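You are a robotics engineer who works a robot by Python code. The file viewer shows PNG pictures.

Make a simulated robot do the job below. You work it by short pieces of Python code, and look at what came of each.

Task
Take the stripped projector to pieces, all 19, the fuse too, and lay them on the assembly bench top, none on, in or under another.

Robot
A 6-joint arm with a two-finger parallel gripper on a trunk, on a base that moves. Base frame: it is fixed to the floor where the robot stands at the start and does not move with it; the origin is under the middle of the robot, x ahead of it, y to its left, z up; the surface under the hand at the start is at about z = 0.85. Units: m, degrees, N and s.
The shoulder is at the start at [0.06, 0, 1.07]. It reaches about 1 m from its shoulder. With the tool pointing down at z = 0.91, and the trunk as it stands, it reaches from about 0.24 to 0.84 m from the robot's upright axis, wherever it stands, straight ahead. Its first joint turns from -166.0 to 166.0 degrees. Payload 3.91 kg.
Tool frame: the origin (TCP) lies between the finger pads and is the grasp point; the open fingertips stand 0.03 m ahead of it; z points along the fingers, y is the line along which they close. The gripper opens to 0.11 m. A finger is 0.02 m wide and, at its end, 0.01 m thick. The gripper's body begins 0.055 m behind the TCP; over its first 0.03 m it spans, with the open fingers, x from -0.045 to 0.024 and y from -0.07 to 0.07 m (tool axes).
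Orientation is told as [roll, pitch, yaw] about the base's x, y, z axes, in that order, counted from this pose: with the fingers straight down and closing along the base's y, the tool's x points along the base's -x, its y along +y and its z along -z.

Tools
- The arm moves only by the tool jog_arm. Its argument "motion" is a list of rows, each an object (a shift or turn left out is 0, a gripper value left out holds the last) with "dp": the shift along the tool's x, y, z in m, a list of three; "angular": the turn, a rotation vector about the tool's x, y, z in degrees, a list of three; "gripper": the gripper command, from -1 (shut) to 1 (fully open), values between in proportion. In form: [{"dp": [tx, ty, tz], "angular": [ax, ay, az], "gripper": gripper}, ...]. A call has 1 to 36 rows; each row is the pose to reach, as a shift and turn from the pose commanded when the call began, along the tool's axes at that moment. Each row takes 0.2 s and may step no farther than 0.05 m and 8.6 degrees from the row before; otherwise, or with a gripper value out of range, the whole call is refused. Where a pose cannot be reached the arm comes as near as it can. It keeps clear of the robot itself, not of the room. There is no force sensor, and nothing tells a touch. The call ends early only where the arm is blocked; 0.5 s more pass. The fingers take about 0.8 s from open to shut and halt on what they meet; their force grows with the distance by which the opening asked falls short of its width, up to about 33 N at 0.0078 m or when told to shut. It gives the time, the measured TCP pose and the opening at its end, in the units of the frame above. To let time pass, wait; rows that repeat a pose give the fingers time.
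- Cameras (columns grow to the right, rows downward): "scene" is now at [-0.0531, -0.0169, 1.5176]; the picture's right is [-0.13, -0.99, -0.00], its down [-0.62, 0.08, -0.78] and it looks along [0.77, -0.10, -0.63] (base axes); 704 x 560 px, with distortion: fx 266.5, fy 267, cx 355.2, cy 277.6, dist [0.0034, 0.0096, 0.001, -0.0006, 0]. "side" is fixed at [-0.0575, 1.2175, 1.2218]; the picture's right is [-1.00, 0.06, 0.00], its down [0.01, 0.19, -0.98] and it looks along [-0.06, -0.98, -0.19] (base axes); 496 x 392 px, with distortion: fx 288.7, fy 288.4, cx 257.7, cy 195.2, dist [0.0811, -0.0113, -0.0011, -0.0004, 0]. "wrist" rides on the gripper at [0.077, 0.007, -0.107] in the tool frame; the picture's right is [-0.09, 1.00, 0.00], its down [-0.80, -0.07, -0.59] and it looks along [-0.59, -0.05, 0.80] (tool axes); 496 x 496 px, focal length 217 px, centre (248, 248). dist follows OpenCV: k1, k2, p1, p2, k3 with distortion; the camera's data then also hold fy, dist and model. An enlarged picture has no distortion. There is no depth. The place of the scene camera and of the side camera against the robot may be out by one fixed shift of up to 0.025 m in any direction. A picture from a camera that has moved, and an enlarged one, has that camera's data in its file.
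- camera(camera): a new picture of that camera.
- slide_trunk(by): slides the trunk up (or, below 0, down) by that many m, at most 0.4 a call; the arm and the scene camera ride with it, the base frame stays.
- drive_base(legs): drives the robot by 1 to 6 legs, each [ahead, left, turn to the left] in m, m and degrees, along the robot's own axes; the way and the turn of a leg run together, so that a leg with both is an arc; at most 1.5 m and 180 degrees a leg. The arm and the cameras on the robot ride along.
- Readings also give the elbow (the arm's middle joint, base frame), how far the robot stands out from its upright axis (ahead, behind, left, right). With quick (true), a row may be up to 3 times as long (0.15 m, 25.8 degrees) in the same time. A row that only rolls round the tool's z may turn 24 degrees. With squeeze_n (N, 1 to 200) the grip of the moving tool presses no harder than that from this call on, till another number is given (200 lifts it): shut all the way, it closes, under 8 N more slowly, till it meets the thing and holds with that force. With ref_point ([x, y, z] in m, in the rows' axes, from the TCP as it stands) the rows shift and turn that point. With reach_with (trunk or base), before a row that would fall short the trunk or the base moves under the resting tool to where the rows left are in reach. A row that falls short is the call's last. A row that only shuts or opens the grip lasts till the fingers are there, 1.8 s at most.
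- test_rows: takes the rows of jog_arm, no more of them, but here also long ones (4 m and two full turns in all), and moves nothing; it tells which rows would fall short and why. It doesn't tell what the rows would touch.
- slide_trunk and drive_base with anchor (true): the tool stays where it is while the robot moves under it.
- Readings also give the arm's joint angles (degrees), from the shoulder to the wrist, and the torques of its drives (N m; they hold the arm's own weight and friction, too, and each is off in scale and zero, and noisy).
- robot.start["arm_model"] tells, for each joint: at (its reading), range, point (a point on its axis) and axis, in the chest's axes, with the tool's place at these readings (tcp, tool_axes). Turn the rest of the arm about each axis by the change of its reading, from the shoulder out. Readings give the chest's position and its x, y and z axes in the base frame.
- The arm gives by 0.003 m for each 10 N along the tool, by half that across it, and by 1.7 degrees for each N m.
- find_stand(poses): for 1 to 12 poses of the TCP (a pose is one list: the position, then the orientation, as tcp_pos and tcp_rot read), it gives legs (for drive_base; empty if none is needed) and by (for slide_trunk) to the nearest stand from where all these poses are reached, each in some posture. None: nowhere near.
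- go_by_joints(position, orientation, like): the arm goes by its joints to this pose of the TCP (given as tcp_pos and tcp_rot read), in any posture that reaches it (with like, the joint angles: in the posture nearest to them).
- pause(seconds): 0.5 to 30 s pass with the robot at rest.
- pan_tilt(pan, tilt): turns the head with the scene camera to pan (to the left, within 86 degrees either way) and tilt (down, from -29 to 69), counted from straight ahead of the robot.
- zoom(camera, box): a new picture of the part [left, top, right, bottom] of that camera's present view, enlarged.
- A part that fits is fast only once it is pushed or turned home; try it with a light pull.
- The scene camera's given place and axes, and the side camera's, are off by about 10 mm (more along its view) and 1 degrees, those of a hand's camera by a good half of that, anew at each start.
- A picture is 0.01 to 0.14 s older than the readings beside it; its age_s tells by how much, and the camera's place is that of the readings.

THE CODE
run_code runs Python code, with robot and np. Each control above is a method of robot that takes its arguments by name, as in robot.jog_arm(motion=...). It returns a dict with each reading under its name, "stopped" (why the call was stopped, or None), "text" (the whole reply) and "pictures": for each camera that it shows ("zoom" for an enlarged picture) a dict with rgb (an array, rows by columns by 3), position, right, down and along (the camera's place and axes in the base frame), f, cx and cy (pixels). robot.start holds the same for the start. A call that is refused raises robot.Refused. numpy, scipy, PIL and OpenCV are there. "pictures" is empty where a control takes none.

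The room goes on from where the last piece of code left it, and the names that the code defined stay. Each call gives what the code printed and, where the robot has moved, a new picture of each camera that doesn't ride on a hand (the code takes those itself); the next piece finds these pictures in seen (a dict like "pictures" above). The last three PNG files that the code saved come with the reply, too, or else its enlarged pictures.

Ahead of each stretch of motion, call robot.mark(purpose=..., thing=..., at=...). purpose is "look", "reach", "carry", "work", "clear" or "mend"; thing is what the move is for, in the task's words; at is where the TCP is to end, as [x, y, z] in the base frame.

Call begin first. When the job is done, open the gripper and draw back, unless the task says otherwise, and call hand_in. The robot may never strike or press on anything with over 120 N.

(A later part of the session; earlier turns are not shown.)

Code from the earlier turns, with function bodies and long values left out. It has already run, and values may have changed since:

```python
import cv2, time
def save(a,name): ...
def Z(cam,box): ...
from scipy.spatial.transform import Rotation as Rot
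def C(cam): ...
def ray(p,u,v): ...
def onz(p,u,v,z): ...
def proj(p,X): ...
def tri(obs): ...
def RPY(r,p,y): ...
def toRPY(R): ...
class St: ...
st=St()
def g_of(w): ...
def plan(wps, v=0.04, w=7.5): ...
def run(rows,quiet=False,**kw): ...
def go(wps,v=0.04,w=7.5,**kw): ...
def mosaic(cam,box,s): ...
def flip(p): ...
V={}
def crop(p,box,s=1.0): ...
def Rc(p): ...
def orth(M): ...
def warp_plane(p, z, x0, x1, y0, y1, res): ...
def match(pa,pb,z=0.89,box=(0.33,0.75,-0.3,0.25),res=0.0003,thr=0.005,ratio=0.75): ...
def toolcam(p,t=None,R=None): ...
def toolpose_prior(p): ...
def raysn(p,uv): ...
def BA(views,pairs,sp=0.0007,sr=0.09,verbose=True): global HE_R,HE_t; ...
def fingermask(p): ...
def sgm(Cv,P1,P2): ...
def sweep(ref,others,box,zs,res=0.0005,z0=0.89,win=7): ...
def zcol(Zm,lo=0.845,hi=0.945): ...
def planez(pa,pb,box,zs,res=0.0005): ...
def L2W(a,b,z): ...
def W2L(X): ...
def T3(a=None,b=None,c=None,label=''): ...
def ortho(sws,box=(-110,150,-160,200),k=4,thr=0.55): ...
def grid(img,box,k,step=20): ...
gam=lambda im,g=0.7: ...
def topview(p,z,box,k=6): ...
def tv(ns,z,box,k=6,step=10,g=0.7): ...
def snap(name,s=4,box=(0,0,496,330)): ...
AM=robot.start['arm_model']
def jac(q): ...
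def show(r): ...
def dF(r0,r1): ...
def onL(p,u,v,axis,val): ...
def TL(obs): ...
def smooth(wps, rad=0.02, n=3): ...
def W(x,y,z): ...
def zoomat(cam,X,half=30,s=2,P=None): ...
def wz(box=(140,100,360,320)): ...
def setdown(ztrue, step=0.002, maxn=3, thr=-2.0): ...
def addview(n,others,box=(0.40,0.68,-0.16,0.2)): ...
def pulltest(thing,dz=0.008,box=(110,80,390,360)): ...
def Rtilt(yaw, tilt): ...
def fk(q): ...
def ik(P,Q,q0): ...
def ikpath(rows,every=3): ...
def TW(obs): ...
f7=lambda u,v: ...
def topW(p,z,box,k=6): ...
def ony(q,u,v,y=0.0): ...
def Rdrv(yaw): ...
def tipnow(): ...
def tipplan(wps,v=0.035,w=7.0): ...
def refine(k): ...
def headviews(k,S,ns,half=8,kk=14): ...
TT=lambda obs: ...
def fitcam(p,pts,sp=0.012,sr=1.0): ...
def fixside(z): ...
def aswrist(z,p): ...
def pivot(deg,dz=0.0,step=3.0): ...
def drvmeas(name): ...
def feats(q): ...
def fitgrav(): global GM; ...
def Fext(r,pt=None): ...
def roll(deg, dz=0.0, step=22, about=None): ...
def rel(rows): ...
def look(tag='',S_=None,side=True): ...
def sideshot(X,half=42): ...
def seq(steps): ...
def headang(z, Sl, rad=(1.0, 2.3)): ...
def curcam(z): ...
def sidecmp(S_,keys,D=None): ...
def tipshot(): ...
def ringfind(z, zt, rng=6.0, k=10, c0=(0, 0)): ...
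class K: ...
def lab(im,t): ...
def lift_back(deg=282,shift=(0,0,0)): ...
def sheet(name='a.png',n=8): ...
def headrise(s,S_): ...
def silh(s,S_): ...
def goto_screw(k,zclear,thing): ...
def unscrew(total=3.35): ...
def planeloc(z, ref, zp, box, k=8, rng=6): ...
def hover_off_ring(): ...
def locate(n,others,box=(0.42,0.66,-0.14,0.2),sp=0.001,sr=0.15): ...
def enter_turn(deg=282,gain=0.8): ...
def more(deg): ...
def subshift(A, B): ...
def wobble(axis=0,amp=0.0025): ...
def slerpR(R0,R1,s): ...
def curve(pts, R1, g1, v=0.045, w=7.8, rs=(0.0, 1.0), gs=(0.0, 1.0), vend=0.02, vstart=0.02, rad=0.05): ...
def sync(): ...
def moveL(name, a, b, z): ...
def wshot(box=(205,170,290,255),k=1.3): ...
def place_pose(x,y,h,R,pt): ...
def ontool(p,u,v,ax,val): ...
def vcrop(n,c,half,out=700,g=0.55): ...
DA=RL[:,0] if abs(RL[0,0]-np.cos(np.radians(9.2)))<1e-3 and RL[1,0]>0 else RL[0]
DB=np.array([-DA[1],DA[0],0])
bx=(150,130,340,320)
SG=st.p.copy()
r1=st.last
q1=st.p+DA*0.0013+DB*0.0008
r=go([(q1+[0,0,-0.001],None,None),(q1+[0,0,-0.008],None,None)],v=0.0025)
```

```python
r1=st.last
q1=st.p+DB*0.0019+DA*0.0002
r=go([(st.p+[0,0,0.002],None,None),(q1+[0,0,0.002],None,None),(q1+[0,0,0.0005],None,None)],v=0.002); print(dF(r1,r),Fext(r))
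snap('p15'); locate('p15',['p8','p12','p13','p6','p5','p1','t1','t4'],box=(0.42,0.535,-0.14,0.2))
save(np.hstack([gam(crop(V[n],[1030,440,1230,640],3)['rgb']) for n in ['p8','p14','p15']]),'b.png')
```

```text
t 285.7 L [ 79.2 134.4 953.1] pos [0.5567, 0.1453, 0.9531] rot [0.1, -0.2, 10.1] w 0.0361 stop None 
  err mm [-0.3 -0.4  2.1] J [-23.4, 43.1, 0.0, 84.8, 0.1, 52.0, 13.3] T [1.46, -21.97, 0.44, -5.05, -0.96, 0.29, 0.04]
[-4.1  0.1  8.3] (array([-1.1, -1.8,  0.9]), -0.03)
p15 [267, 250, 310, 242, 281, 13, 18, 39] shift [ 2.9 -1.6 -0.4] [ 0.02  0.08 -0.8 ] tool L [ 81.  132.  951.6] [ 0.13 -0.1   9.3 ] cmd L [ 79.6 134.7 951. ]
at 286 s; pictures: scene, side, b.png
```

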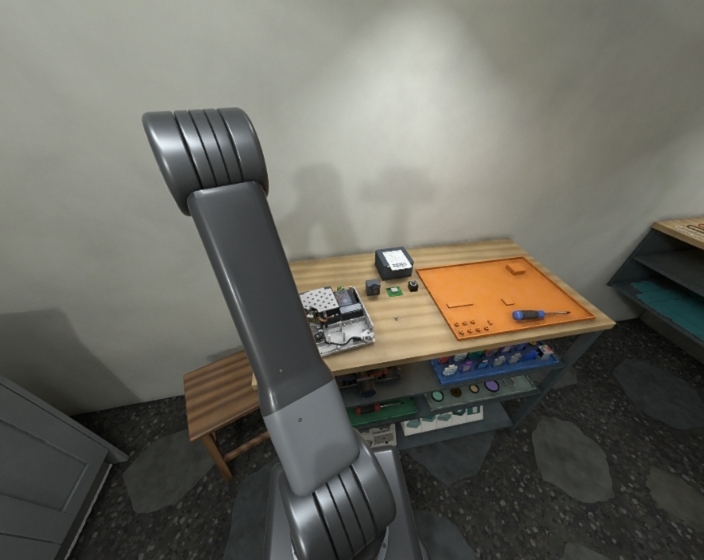

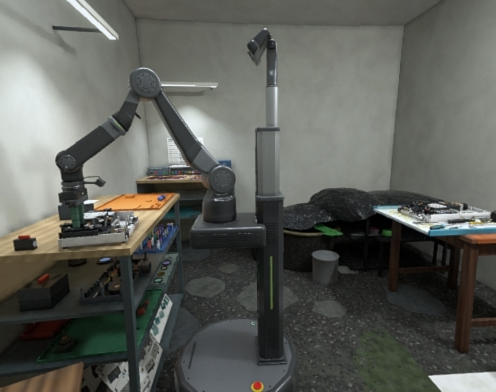

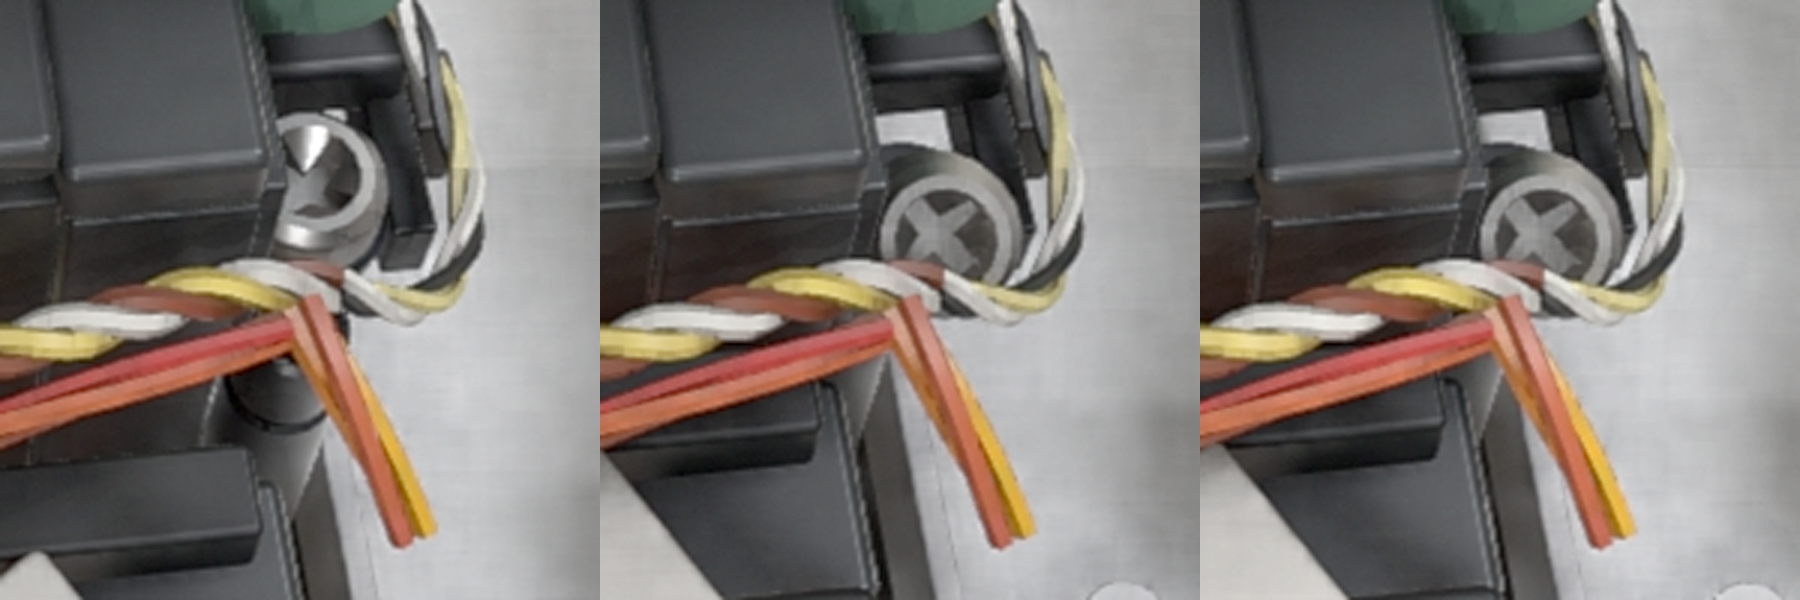

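```python
r1=st.last
r=go([(st.p+[0,0,-0.0025],None,None)],v=0.0013); print(dF(r1,r),Fext(r))
snap('p16'); locate('p16',['p8','p12','p13','p6','p5','p1','t1','t4'],box=(0.42,0.535,-0.14,0.2))
save(np.hstack([gam(crop(V[n],[1030,440,1230,640],3)['rgb']) for n in ['p8','p15','p16']]),'b.png')
```

```text
t 286.4 L [ 80.5 134.8 949.5] pos [0.5579, 0.1459, 0.9495] rot [0.0, -0.1, 10.1] w 0.0361 stop None 
  err mm [0.9 0.2 1. ] J [-23.6, 43.4, 0.0, 84.6, 0.0, 51.9, 13.5] T [1.07, -20.06, 1.14, -4.96, -0.67, 0.48, 0.09]
[-0.7  0.7 -2.3] (array([-2. , -1.2, -1.2]), 0.02)
p16 [163, 135, 274, 94, 218, 14, 16, 47] shift [ 2.6 -2.3  0.6] [-0.17 -0.16 -0.82] tool L [ 81.9 133.  949.4] [-0.2  -0.24  9.26] cmd L [ 79.6 134.7 948.5]
at 286 s; pictures: scene, side, b.png
```

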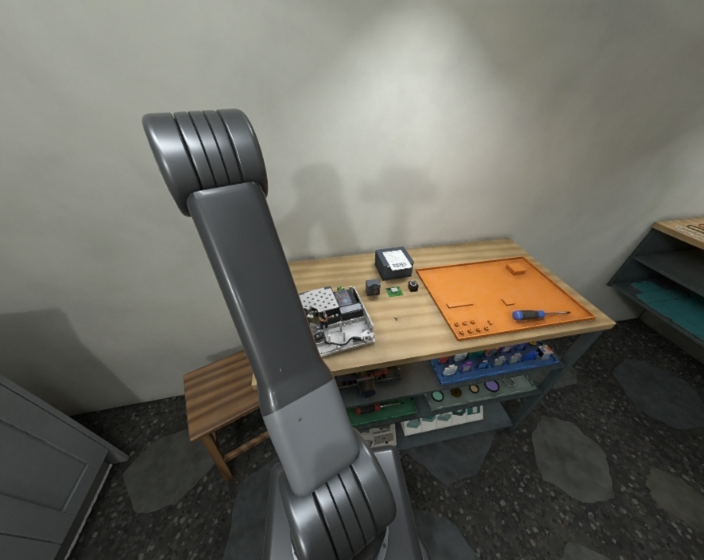

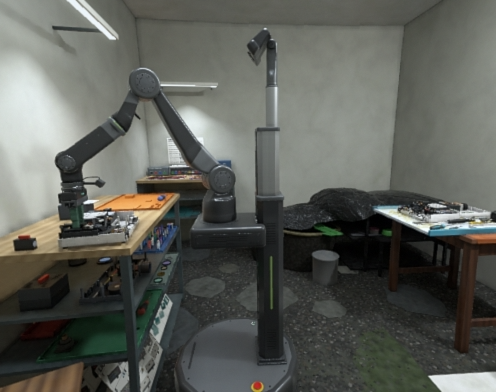

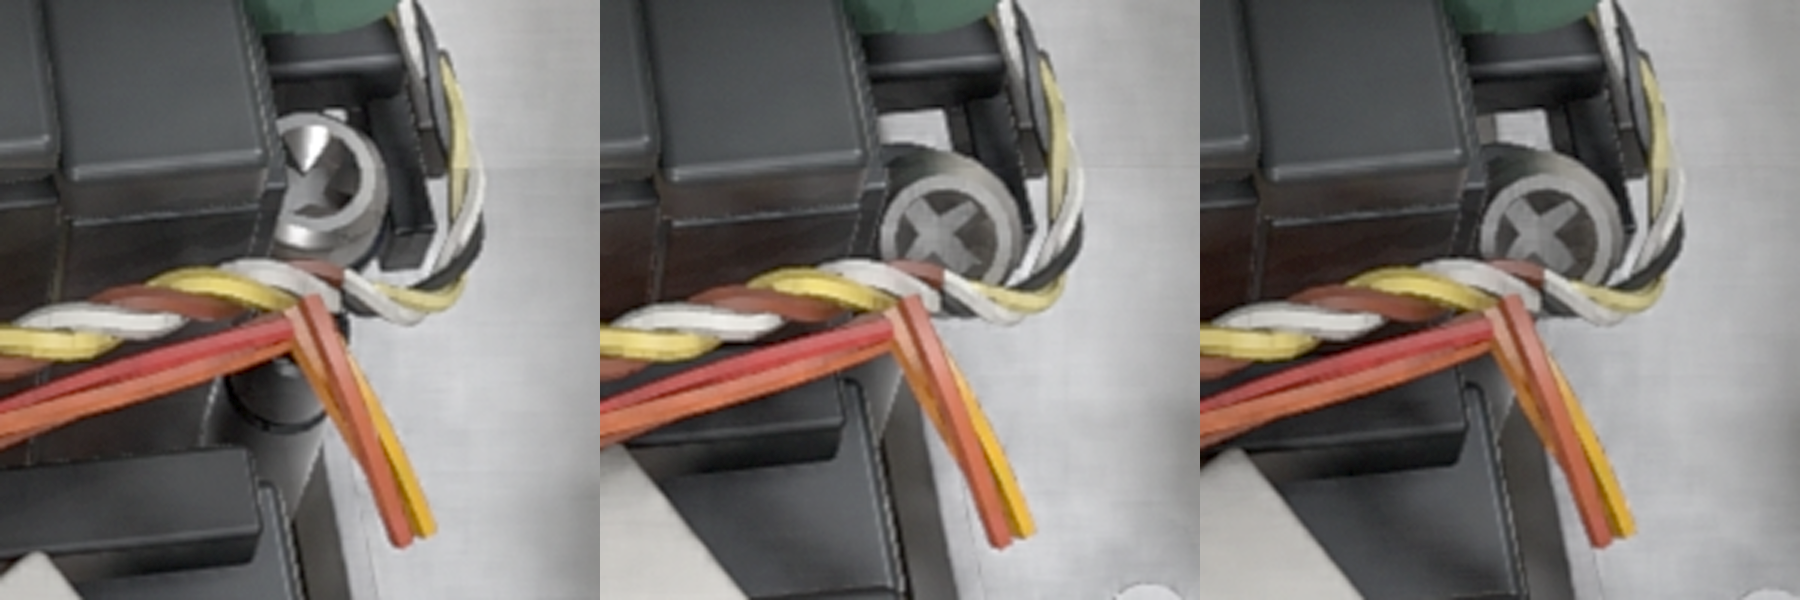

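```python
r=run([(st.p+DA*0.0008+DB*0.0004,st.R,g_of(0.060))])
snap('p17'); locate('p17',['p8','p12','p13','p6','p5','p1','t1','t4'])
save(np.hstack([gam(crop(V[n],[1030,280,1230,600],3)['rgb']) for n in ['p6','p17']]),'b.png')
```

```text
t 287.2 L [ 79.2 134.7 948.6] pos [0.5566, 0.1456, 0.9486] rot [0.0, 0.0, 10.0] w 0.06 stop None 
  err mm [-1.1 -0.6  0.1] J [-23.5, 43.5, 0.0, 84.6, -0.1, 51.9, 13.5] T [0.72, -20.5, 0.74, -6.37, -0.81, 0.0, 0.05]
p17 [324, 324, 438, 228, 497, 37, 68, 42] shift [ 3.2 -1.2  0.2] [-0.13 -0.12 -0.78] tool L [ 81.6 132.6 948.6] [-0.21 -0.06  9.27] cmd L [ 80.4 135.1 948.5]
at 287 s; pictures: scene, side, b.png
```

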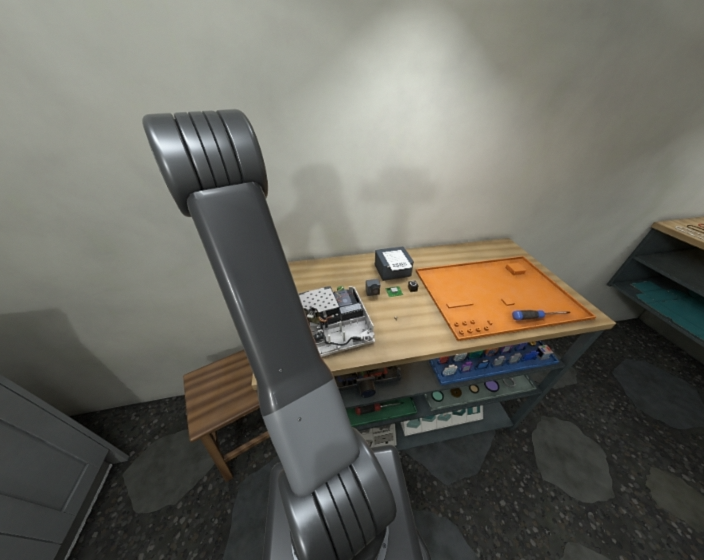

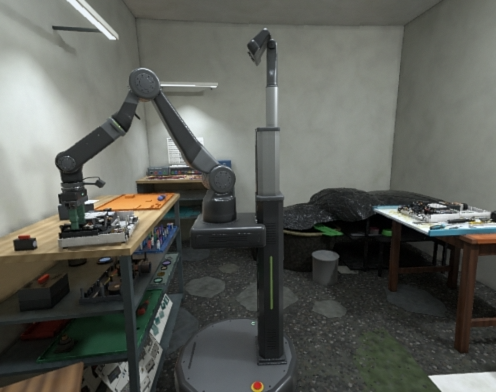

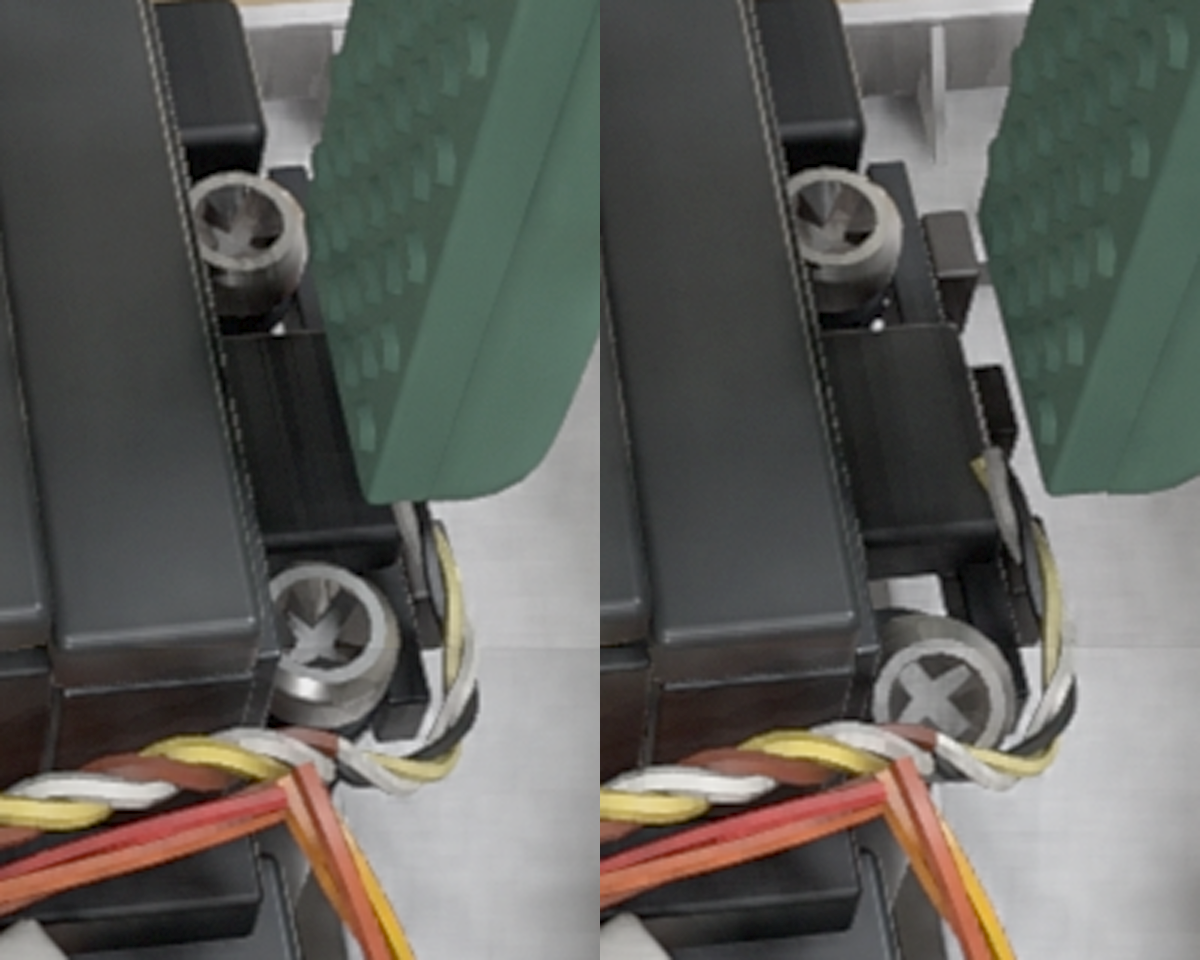

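```python
sync()
def Rlean(R,axis,deg): return Rot.from_rotvec(np.array(axis)*np.radians(deg)).as_matrix()@R
RQ=RPY(0,0,100.0); Rb=Rlean(RQ,DB,-20); OFF=np.array([-0.0025,0.0008,0])
tipB=L2W(64.3,102.5,910.0)+OFF; G=tipB-Rb@[0,0,0.030]; pre=G-Rb@[0,0,0.026]
robot.mark(purpose='reach',thing='fan screw (front)',at=[float(x) for x in G])
p0=st.p.copy(); top=W(p0[0],p0[1],0.970); Ra=st.R.copy()
rows=[(p0+[0,0,0.010],Ra,st.g),(top,Ra,st.g)]; n=6
for i in range(1,n+1):
    s=i/n; rows.append((top+(pre-top)*s+[0,0,0.009*np.sin(np.pi*s)],slerpR(Ra,Rb,s),g_of(0.060+(0.017-0.060)*min(1,s*1.2))))
for P_,Q_,g_ in rows:
    wd=(g_+1)/2*0.11; print(W2L(P_).round(0),[W2L(P_+Q_@[0,sg*(wd/2+0.01),0.03]).round(0) for sg in (-1,1)])
r=run(rows,quick=True)
snap('p18'); P_,Q_=locate('p18',['p3','p4','p1','p5','w3','l1','t1','t4','t3','t6','t5'])
save(gam(crop(V['p18'],[600,150,1400,800],1.8)['rgb'],0.6),'a.png')
```

```text
[ 79. 135. 959.] [array([ 80.,  95., 929.]), array([ 79., 175., 929.])]
[ 79. 135. 970.] [array([ 80.,  95., 940.]), array([ 79., 175., 940.])]
[ 73. 130. 973.] [array([ 84.,  94., 945.]), array([ 65., 163., 941.])]
[ 67. 124. 975.] [array([ 86.,  95., 949.]), array([ 55., 149., 942.])]
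[ 61. 119. 975.] [array([ 85.,  98., 951.]), array([ 47., 136., 941.])]
[ 55. 114. 973.] [array([ 81., 101., 949.]), array([ 43., 123., 938.])]
[ 49. 109. 968.] [array([ 75., 103., 945.]), array([ 41., 112., 934.])]
[ 43. 104. 963.] [array([ 70., 104., 941.]), array([ 36., 103., 928.])]
t 289.3 L [ 42.4 103.9 963.1] pos [0.5252, 0.1093, 0.9631] rot [-20.1, 0.5, 99.9] w 0.0171 stop None 
  err mm [-0.5  0.1  0.5] J [-22.9, 33.9, 0.0, 106.5, -14.1, 20.6, -64.7] T [0.42, -16.6, 0.85, -4.82, -0.88, -0.45, 0.07]
p18 [73, 72, 23, 40, 71, 45, 41, 50, 29, 49, 40] shift [ 2.9 -2.  -0.3] [ 0.12 -0.11 -0.76] tool L [ 44.2 101.6 962.4] [-20.2    0.36  99.15] cmd L [ 42.8 103.7 962.6]
at 289 s; pictures: scene, side, a.png
```

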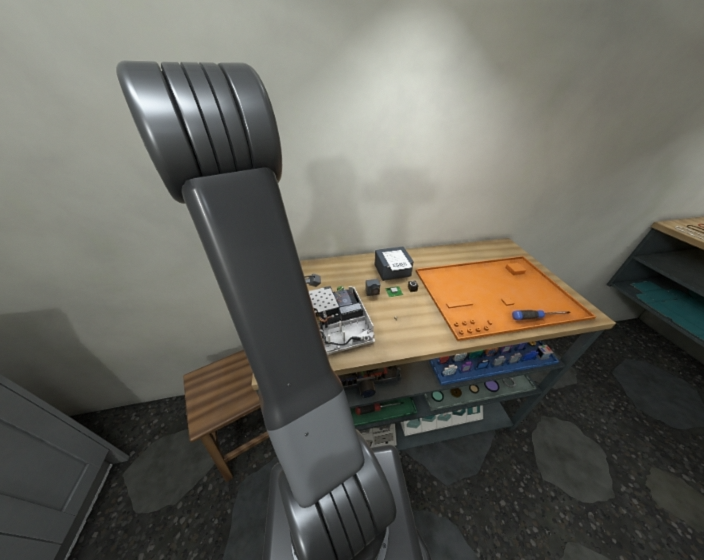

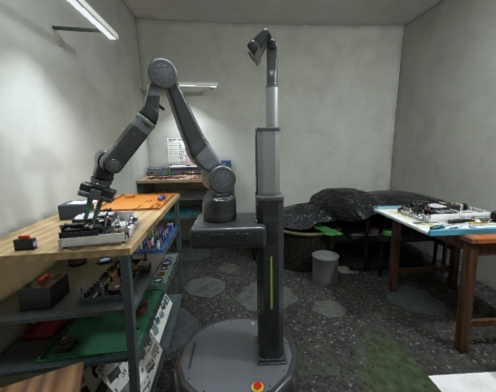

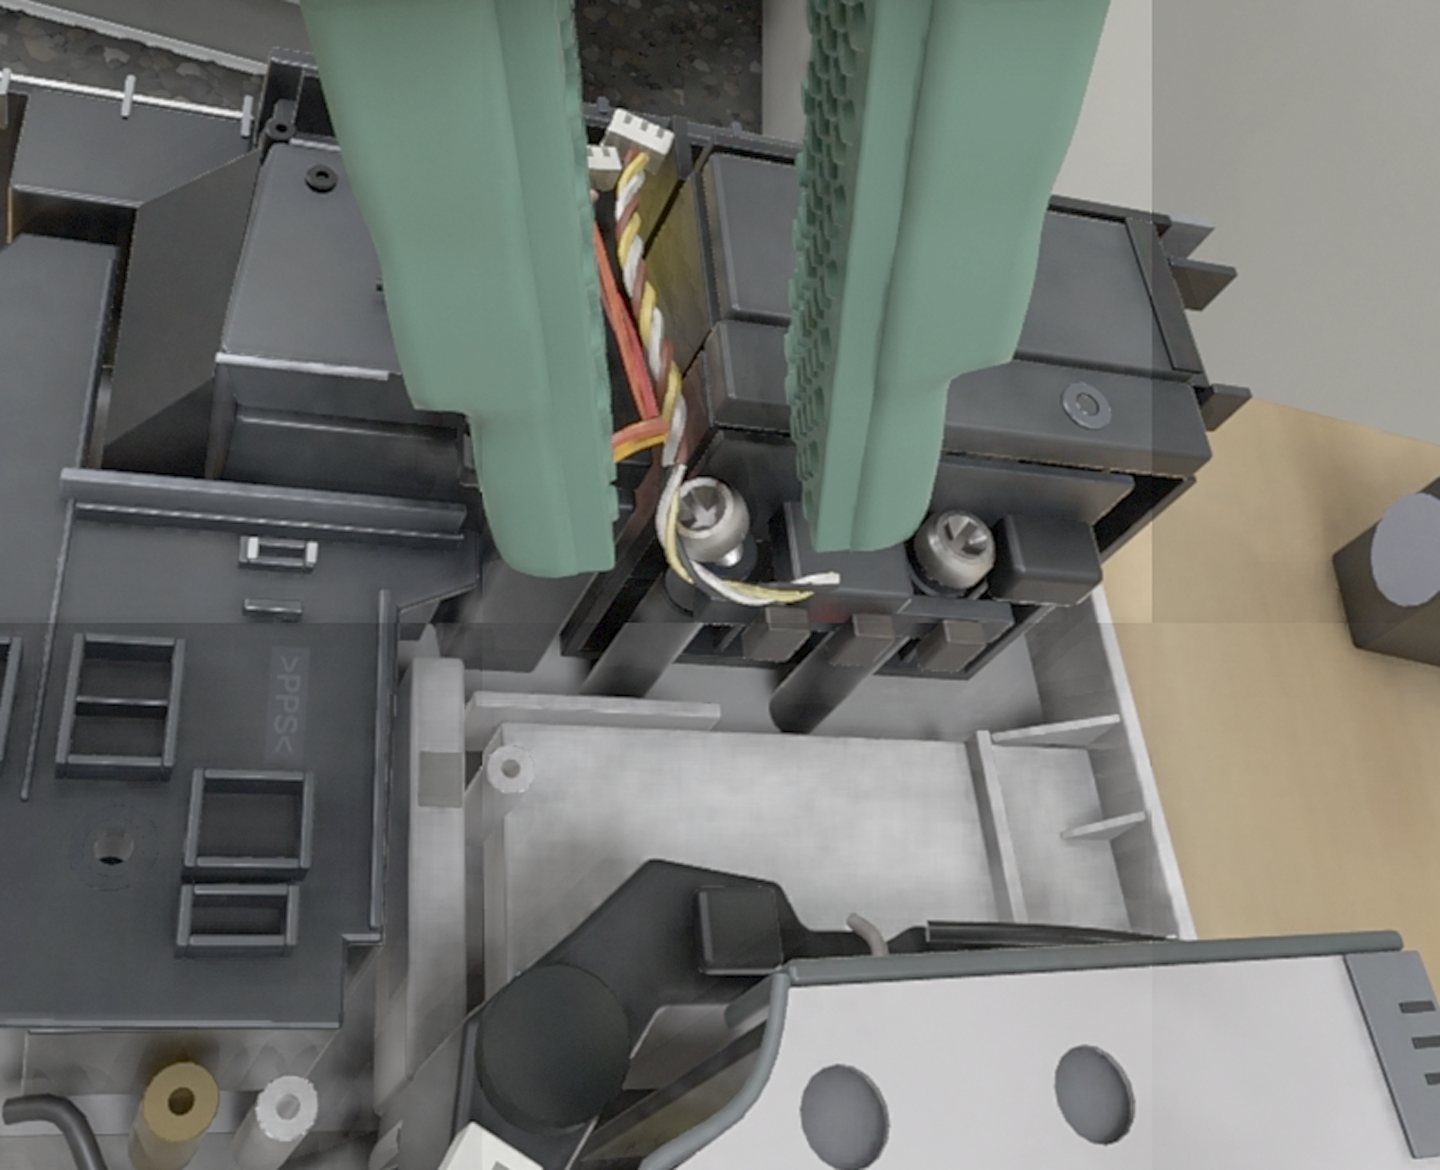

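```python
HB,e=TL([('p18',989.4,429.4),('p17',1143.3,514)]); print('head top',HB,e)
print('orange tail',TL([('p17',1030+(980-600)/3,280+955/3),('p18',600+615/1.8,150+445/1.8)]))
Pt,Qt=V['p18']['tool']; print('in tool',(Qt.T@(L2W(*HB)-Pt)*1000).round(1))
```

```text
head top [ 61.9 109.3 915.4] [0.0, 0.0]
orange tail (array([ 48. , 111.1, 921.5]), [0.0021, 0.0021])
in tool [-8.  -0.4 50.2]
at 289 s; pictures: none, as the robot has not moved
```

```python
r0=st.last
G=st.p+st.R@np.array([-0.0012,0.0,0.0258])
r=go([(G-st.R@[0,0,0.010],None,None)],v=0.006); F=dF(r0,r); print(F,Fext(r))
if abs(F[2])<3.5:
    r=go([(G,None,None)],v=0.004); print(dF(r0,r),Fext(r))
snap('p19'); P_,Q_=locate('p19',['p18','p3','p4','p1','p5','t4','t6'])
print('head in tool',(Q_.T@(L2W(*HB)-P_)*1000).round(1))
save(wshot((195,160,300,265),2),'a.png')
```

```text
t 290.3 L [ 48.1  99.3 949.5] pos [0.5316, 0.1057, 0.9495] rot [-20.0, 0.8, 99.9] w 0.0168 stop None 
  err mm [ 0.8 -5.5  1.7] J [-22.6, 36.1, 0.0, 106.1, -15.6, 19.0, -63.6] T [-2.55, -15.63, 0.42, -4.69, -0.25, -1.06, 0.24]
[-1.4  7.7 -3.2] (array([-0. ,  7.5, -5. ]), 0.65)
t 291.3 L [ 50.9 100.9 940. ] pos [0.5341, 0.1077, 0.94] rot [-20.1, 0.7, 100.0] w 0.0167 stop None 
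  err mm [-0.1 -4.1  1.6] J [-22.5, 37.5, 0.0, 106.1, -17.0, 17.6, -62.3] T [-3.96, -14.51, 0.47, -3.35, -0.02, -0.93, 0.22]
[-3.9 10.1 -5.2] (array([-1.9,  9.9, -7.7]), 0.63)
p19 [363, 70, 60, 23, 33, 44, 41] shift [ 2.6 -1.8 -0.2] [ 0.12 -0.07 -0.83] tool L [ 52.8  99.2 940. ] [-20.18   0.57  99.14] cmd L [ 51.6 104.9 938.4]
head in tool [-10.4  -0.1  26.1]
at 291 s; pictures: scene, side, a.png
```

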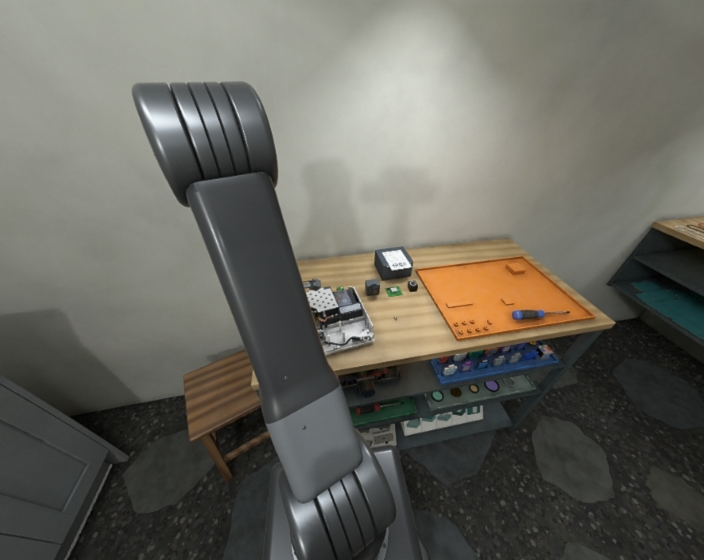

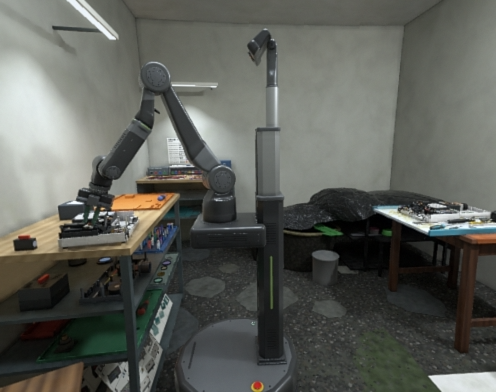

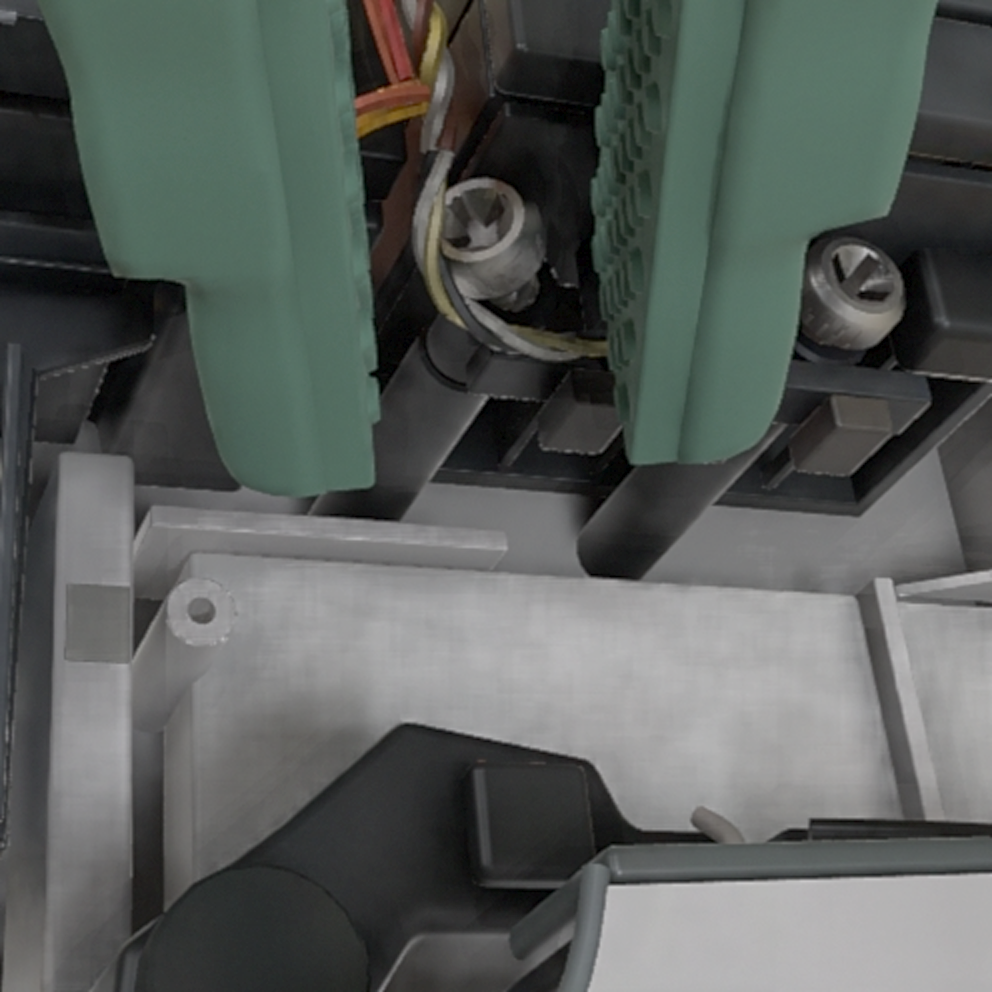

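```python
act=np.array(st.last['tcp_pos']); Ra=st.R.copy(); Rf=RPY(0,0,10.0)
GF=L2W(81.3,133.3,946.5)+OFF+[0,0.0008,0]; pre=GF+[0,0,0.021]
robot.mark(purpose='mend',thing='exhaust fan',at=[float(x) for x in GF])
q0=act-DB*0.0015+[0,0,0.002]; top=q0-Ra@[0,0,0.026]+[0,0,0.002]
rows=[(q0,Ra,st.g),((q0+top)/2,Ra,st.g),(top,Ra,st.g)]; n=6
for i in range(1,n+1):
    s=i/n; rows.append((top+(pre-top)*s+[0,0,0.009*np.sin(np.pi*s)],slerpR(Ra,Rf,s),g_of(0.017+(0.050-0.017)*s)))
r=run(rows,quick=True)
snap('p20'); P_,Q_=locate('p20',['p5','p6','p17','p1','w3','l1','t1','t4','t3','t6'])
save(np.hstack([gam(crop(V[n],[1000,300,1230,620],3)['rgb']) for n in ['p5','p20']]),'a.png')
s0=sideshot(st.p+[-0.02,0,0.10],45); save(cv2.resize(gam(s0['rgb'],0.7),None,fx=2,fy=2,interpolation=cv2.INTER_CUBIC),'b.png'); S_H=s0
for j in robot.start['arm_model']['joints'] if 'joints' in robot.start['arm_model'] else []: print(j)
```

```text
t 293.5 L [ 78.2 133.8 966.8] pos [0.5558, 0.1446, 0.9668] rot [-0.4, -0.2, 9.7] w 0.05 stop None 
  err mm [-0.6 -1.6 -0.7] J [-23.6, 41.7, 0.0, 84.3, -0.4, 53.8, 14.2] T [0.97, -21.16, 0.01, -5.44, -0.71, -0.13, 0.05]
p20 [430, 358, 316, 42, 156, 167, 88, 54, 61, 116] shift [ 3.6 -2.  -0.2] [ 0.06  0.11 -0.85] tool L [ 81.2 132.2 966. ] [-0.26 -0.11  8.82] cmd L [ 79.1 135.3 967.5]
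at 293 s; pictures: scene, side, a.png, b.png
```

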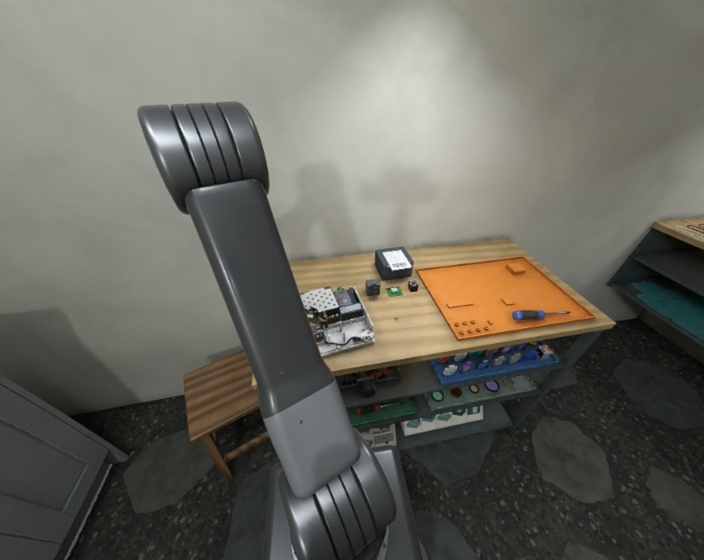

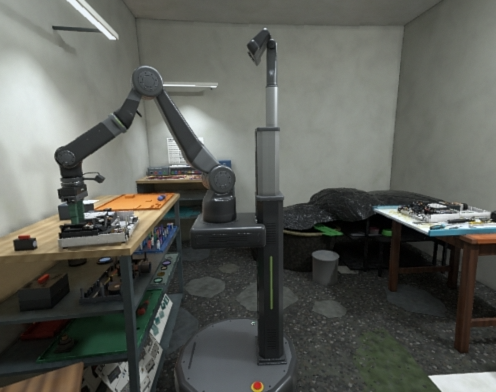

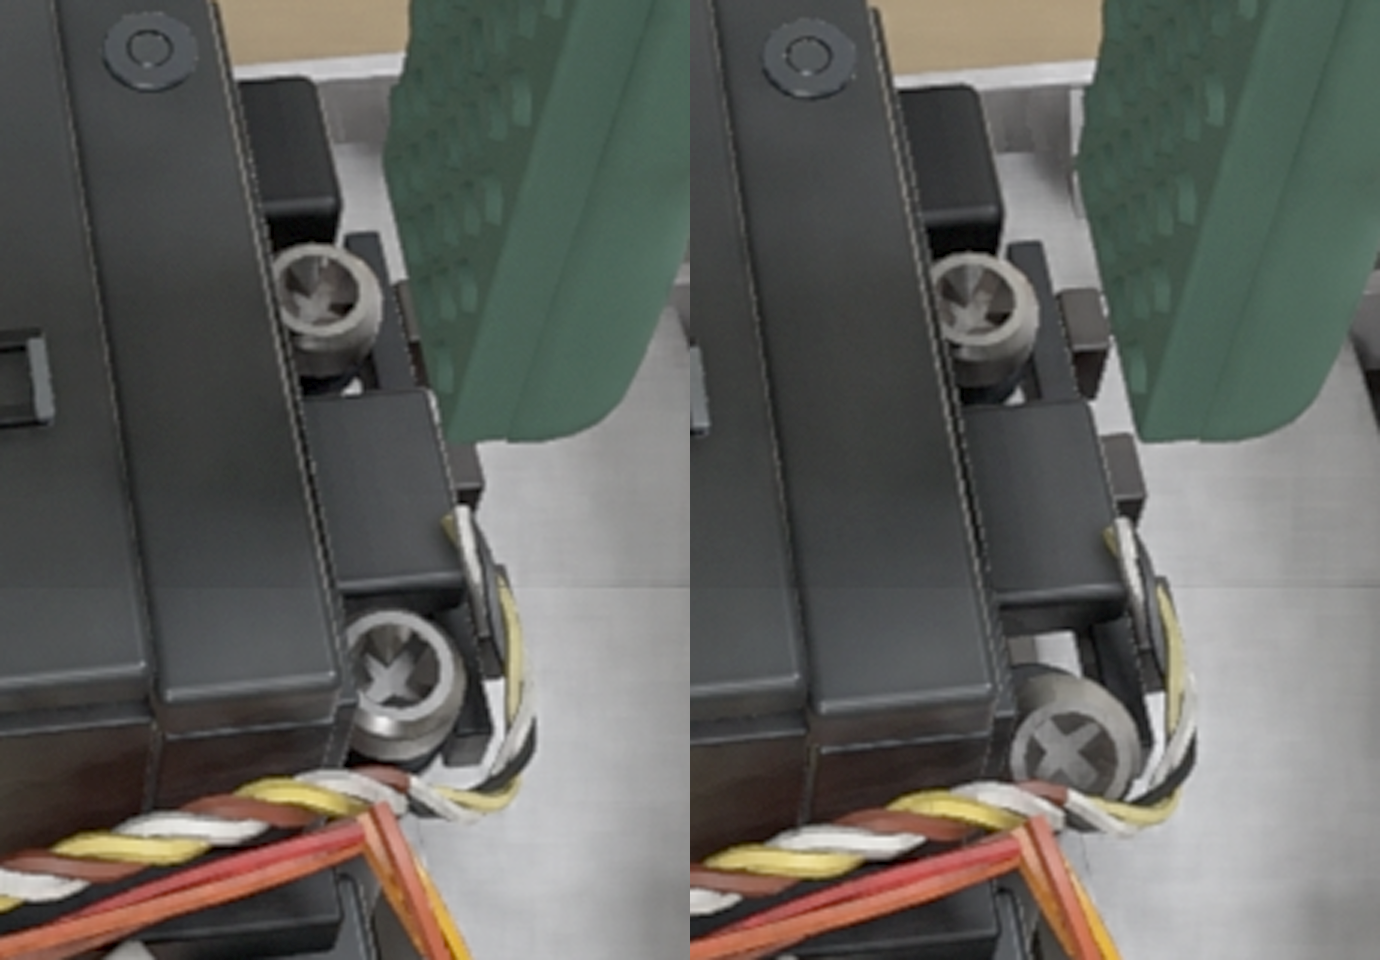

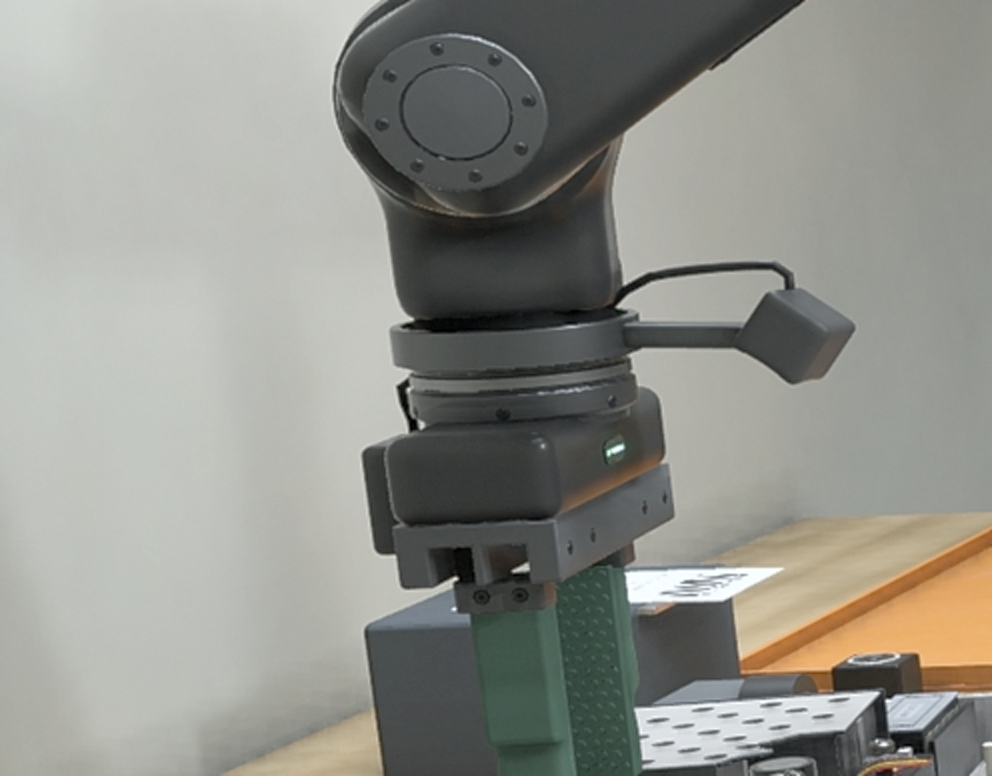

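```python
print(AM.keys() if isinstance(AM,dict) else type(AM))
am=robot.start['arm_model']
for k_,v_ in am.items(): print(k_,v_)
Pt,Qt=np.array(st.last['tcp_pos']),RPY(*st.last['tcp_rot'])
def sidetool(u,v,y=0):
    o,d=ray(S_H,u/2,v/2); o=Qt.T@(o-Pt); d=Qt.T@d; return ((o+d*(y/1000-o[1])/d[1])*1000).round(0)
for nm,(u,v,y) in dict(camR=(855,328,-4),camB=(795,383,18),camT=(790,289,7),cable=(790,268,7),ringL=(390,340,0),ringR=(637,325,0),wristL=(335,100,0),j6=(455,110,50),bodyL=(363,500,20)).items(): print(nm,sidetool(u,v,y))
```

```text
dict_keys(['at', 'range', 'point', 'axis', 'slides', 'tcp', 'tool_axes'])
at [38.45, 23.83, 0.0, 88.09, 0.0, 68.07, -38.45]
range [[-164.0, 164.0], [-84.0, 118.0], [0.0, 0.0], [2.0, 152.0], [-164.0, 164.0], [-115.0, 115.0], [-172.0, 172.0]]
point [[0.0595, 0.0008, -0.1799], [0.0595, 0.001, 0.0001], [0.1002, -0.0313, 0.1182], [0.1595, -0.0782, 0.4138], [0.2286, -0.1331, 0.3245], [0.366, -0.3254, 0.2334], [0.3661, -0.3255, 0.1634]]
axis [[0.0005, -0.0009, -1.0], [0.6218, 0.7832, -0.0004], [0.0, 0.0, 0.0], [0.6218, 0.7832, -0.0004], [0.7267, -0.5772, -0.3725], [0.6218, 0.7832, -0.0005], [0.0005, -0.001, -1.0]]
slides [False, False, False, False, False, False, False]
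tcp [0.3661, -0.3256, 0.0284]
tool_axes [[-1.0, -0.0001, -0.0005], [-0.0001, 1.0, -0.001], [0.0005, -0.001, -1.0]]
camR [ 102.   -4. -124.]
camB [  87.   18. -109.]
camT [  86.    7. -139.]
cable [  87.    7. -146.]
ringL [ -36.    0. -127.]
ringR [  37.    0. -128.]
wristL [ -42.    0. -204.]
j6 [  10.   50. -203.]
bodyL [-43.  20. -78.]
at 293 s; pictures: none, as the robot has not moved
```

```python
q=np.array(st.last['joint angles'])
def iktrace(poses,q,every=1):
    for i,(P_,Q_) in enumerate(poses):
        q=ik(np.array(P_),Q_,q); e=np.linalg.norm(fk(q)[0]-P_)
        if i%every==0 or i==len(poses)-1: print(np.round(P_,3),toRPY(Q_).round(0),q.round(0),round(e*1000,1))
    return q
q=iktrace([(W(0.55,0.145-0.44*s,1.03),RPY(0,0,10+133*s)) for s in np.linspace(0,1,8)]+[(W(0.53,-0.295,0.935),RPY(0,0,143))],q,4)
print('to phase A')
q=iktrace([(W(0.53-0.06*s,-0.295-0.07*s,0.98-0.06*s),RPY(0,0,143+(233-143)*s)@Rot.from_euler('y',80*s,degrees=True).as_matrix()) for s in np.linspace(0,1,13)],q,2)
```

```text
[0.55  0.145 1.03 ] [ 0.  0. 10.] [-24.  36.   0.  82.   0.  62.  14.] 0.0
[ 0.55  -0.106  1.03 ] [ 0.  0. 86.] [  5.  35.   0.  84.   0.  61. -91.] 0.0
[ 0.53  -0.295  0.935] [  0.   0. 143.] [  25.   49.    0.   77.    0.   54. -168.] 0.0
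to phase A
[ 0.53  -0.295  0.98 ] [  0.   0. 143.] [  25.   45.    0.   76.    0.   59. -168.] 0.0
[ 0.52  -0.307  0.97 ] [  0.  13. 158.] [  27.   41.    0.   86.    2.   40. -187.] 0.0
[ 0.51  -0.318  0.96 ] [  0.  27. 173.] [  33.   40.    0.   89.   25.   29. -226.] 0.0
[ 0.5  -0.33  0.95] [   0.   40. -172.] [  44.   43.    0.   87.   57.   37. -275.] 0.0
[ 0.49  -0.342  0.94 ] [   0.   53. -157.] [  53.   50.    0.   82.   68.   57. -300.] 0.0
[ 0.48  -0.353  0.93 ] [   0.   67. -142.] [  57.   59.    0.   72.   69.   79. -310.] 0.0
[ 0.47  -0.365  0.92 ] [  -0.   80. -127.] [  59.   70.    0.   59.   68.  100. -312.] 0.0
at 293 s; pictures: none, as the robot has not moved
```

```python
q=np.array(st.last['joint angles'])
q=iktrace([(W(0.55-0.09*s,0.145-0.46*s,1.03),RPY(0,0,10+20*s)) for s in np.linspace(0,1,8)]+[(W(0.46,-0.315,0.935),RPY(0,0,30))],q,4)
print('to phase A')
q=iktrace([(W(0.46-0.035*s,-0.315+0.06*s,0.98-0.06*s),Rtilt(30+90*min(1,s*1.3),80*s)) for s in np.linspace(0,1,25)]+[(W(0.452,-0.30,0.906),Rtilt(120,80))],q,3)
print('pour')
q=iktrace([(W(0.452+0.08*min(1,s*2),-0.30+0.015*s,0.906),Rtilt(120-50*min(1,s*1.5),80-160*s)) for s in np.linspace(0,1,33)],q,2)
```

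```text
[0.55  0.145 1.03 ] [ 0.  0. 10.] [-24.  36.   0.  82.   0.  62.  14.] 0.0
[ 0.499 -0.118  1.03 ] [ 0.  0. 21.] [  7.  30.   0.  92.   0.  58. -28.] 0.0
[ 0.46  -0.315  0.935] [ 0.  0. 30.] [ 31.  44.   0.  86.   0.  49. -61.] 0.0
to phase A
[ 0.46  -0.315  0.98 ] [ 0.  0. 30.] [ 31.  40.   0.  85.   0.  55. -61.] 0.0
[ 0.456 -0.308  0.972] [ 0. 10. 45.] [ 27.  41.   0.  87. -11.  55. -64.] 0.0
[ 0.451 -0.3    0.965] [ 0. 20. 59.] [ 23.  41.   0.  93. -26.  51. -64.] 0.0
[ 0.447 -0.292  0.958] [ 0. 30. 74.] [ 19.  41.   0. 102. -45.  44. -58.] 0.0
[ 0.442 -0.285  0.95 ] [ 0. 40. 89.] [ 20.  41.   0. 113. -76.  39. -41.] 0.0
[ 0.438 -0.278  0.942] [ -0.  50. 103.] [  24.   43.    0.  121. -114.   42.  -19.] 0.0
[ 0.434 -0.27   0.935] [ -0.  60. 118.] [  31.   48.    0.  126. -147.   55.   -4.] 0.0
[ 0.429 -0.262  0.928] [  0.  70. 120.] [  31.   55.    0.  128. -151.   73.    2.] 0.0
[ 0.425 -0.255  0.92 ] [  0.  80. 120.] [  29.   64.    0.  129. -149.   91.    6.] 0.0
[ 0.452 -0.3    0.906] [  0.  80. 120.] [  34.   65.    0.  121. -154.   85.    2.] 0.0
pour
[ 0.452 -0.3    0.906] [  0.  80. 120.] [  34.   65.    0.  121. -154.   85.    2.] 0.0
[ 0.462 -0.299  0.906] [  0.  70. 115.] [  30.   59.    0.  120. -145.   69.   -1.] 0.0
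[ 0.472 -0.298  0.906] [ -0.  60. 111.] [  28.   54.    0.  117. -134.   53.   -8.] 0.0
[ 0.482 -0.297  0.906] [  0.  50. 106.] [  26.   50.    0.  114. -119.   41.  -18.] 0.0
[ 0.492 -0.296  0.906] [ -0.  40. 101.] [ 23.  49.   0. 109. -95.  32. -36.] 0.0
[ 0.502 -0.295  0.906] [ 0. 30. 97.] [ 21.  48.   0. 102. -63.  30. -61.] 0.0
[ 0.512 -0.294  0.906] [-0. 20. 92.] [ 20.  49.   0.  94. -34.  35. -85.] 0.0
[ 0.522 -0.293  0.906] [ 0. 10. 87.] [ 22.  50.   0.  85. -14.  43. -99.] 0.0
[ 0.532 -0.292  0.906] [ 0.  0. 82.] [  25.   51.    0.   78.    0.   51. -108.] 0.0
[ 0.532 -0.292  0.906] [  0. -10.  78.] [  29.   53.    0.   74.   11.   57. -113.] 0.0
[ 0.532 -0.291  0.906] [  0. -20.  73.] [  32.   54.    0.   71.   22.   63. -117.] 0.0
[ 0.532 -0.29   0.906] [  0. -30.  70.] [  36.   56.    0.   68.   31.   69. -121.] 0.0
[ 0.532 -0.289  0.906] [  0. -40.  70.] [  39.   59.    0.   65.   39.   76. -126.] 0.0
[ 0.532 -0.288  0.906] [  0. -50.  70.] [  42.   62.    0.   62.   46.   83. -129.] 0.0
[ 0.532 -0.287  0.906] [ -0. -60.  70.] [  44.   65.    0.   59.   52.   91. -131.] 0.0
[ 0.532 -0.286  0.906] [ -0. -70.  70.] [  46.   69.    0.   56.   59.   98. -132.] 0.0
[ 0.532 -0.285  0.906] [  0. -80.  70.] [  47.   73.    0.   53.   65.  105. -132.] 0.0
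at 293 s; pictures: none, as the robot has not moved
```

```python
r0=st.last
G=moveL('p20',81.8,133.4,946.3); Rf=RPY(0.2,0.1,10.3)
robot.mark(purpose='reach',thing='exhaust fan',at=[float(x) for x in G])
r=go([(G+[0,0,0.006],Rf,None),(G,None,None,0.006)],v=0.012); F=dF(r0,r); print(F,Fext(r))
if np.abs(F).max()<4:
    r=run([(st.p,st.R,-1)],squeeze_n=200); r0=r; print(Fext(r))
    robot.mark(purpose='work',thing='exhaust fan',at=[float(x) for x in st.p+[0,0,0.025]])
    r=go([(st.p+[0,0,0.005],None,None,0.0025),(st.p+[0,0,0.025],None,None,0.007)]); print(dF(r0,r),Fext(r))
save(wshot(bx,1.6),'a.png')
s0=sideshot(L2W(60,160,900),24); save(cv2.resize(gam(s0['rgb'],0.55),None,fx=2.5,fy=2.5,interpolation=cv2.INTER_CUBIC),'b.png')
```

```text
t 294.7 L [ 79.4 135.6 946.3] pos [0.5567, 0.1466, 0.9463] rot [-0.3, -0.2, 9.9] w 0.05 stop None 
  err mm [-0.1 -0.9 -1.5] J [-23.8, 43.7, 0.0, 84.7, -0.4, 51.4, 14.1] T [0.88, -21.04, -0.02, -6.37, -0.8, -0.02, 0.15]
[ 0.1 -0.1  1.2] (array([ 0.1, -0.1, -0. ]), 0.09)
t 296.1 L [ 80.3 136.3 949. ] pos [0.5575, 0.1474, 0.949] rot [0.2, 0.1, 10.4] w 0.0358 stop None 
  err mm [ 0.7 -0.1  1.2] J [-23.6, 43.6, 0.0, 84.3, 0.3, 52.1, 13.0] T [0.94, -19.01, 0.62, -5.04, -0.69, -0.24, 0.16]
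(array([ 1.2, -0.3, -5.1]), 0.09)
t 297.6 L [ 78.9 135.7 975.9] pos [0.5562, 0.1466, 0.9759] rot [-0.1, 0.1, 10.5] w 0.0361 stop None 
  err mm [-0.6 -0.9  3.1] J [-23.7, 40.9, 0.0, 83.7, 0.1, 55.5, 13.3] T [1.14, -20.74, 0.36, -6.48, -1.04, 0.09, 0.12]
[-0.8 -1.   5. ] (array([ 0. , -1.3,  0.5]), 0.05)
at 298 s; pictures: scene, side, a.png, b.png
```

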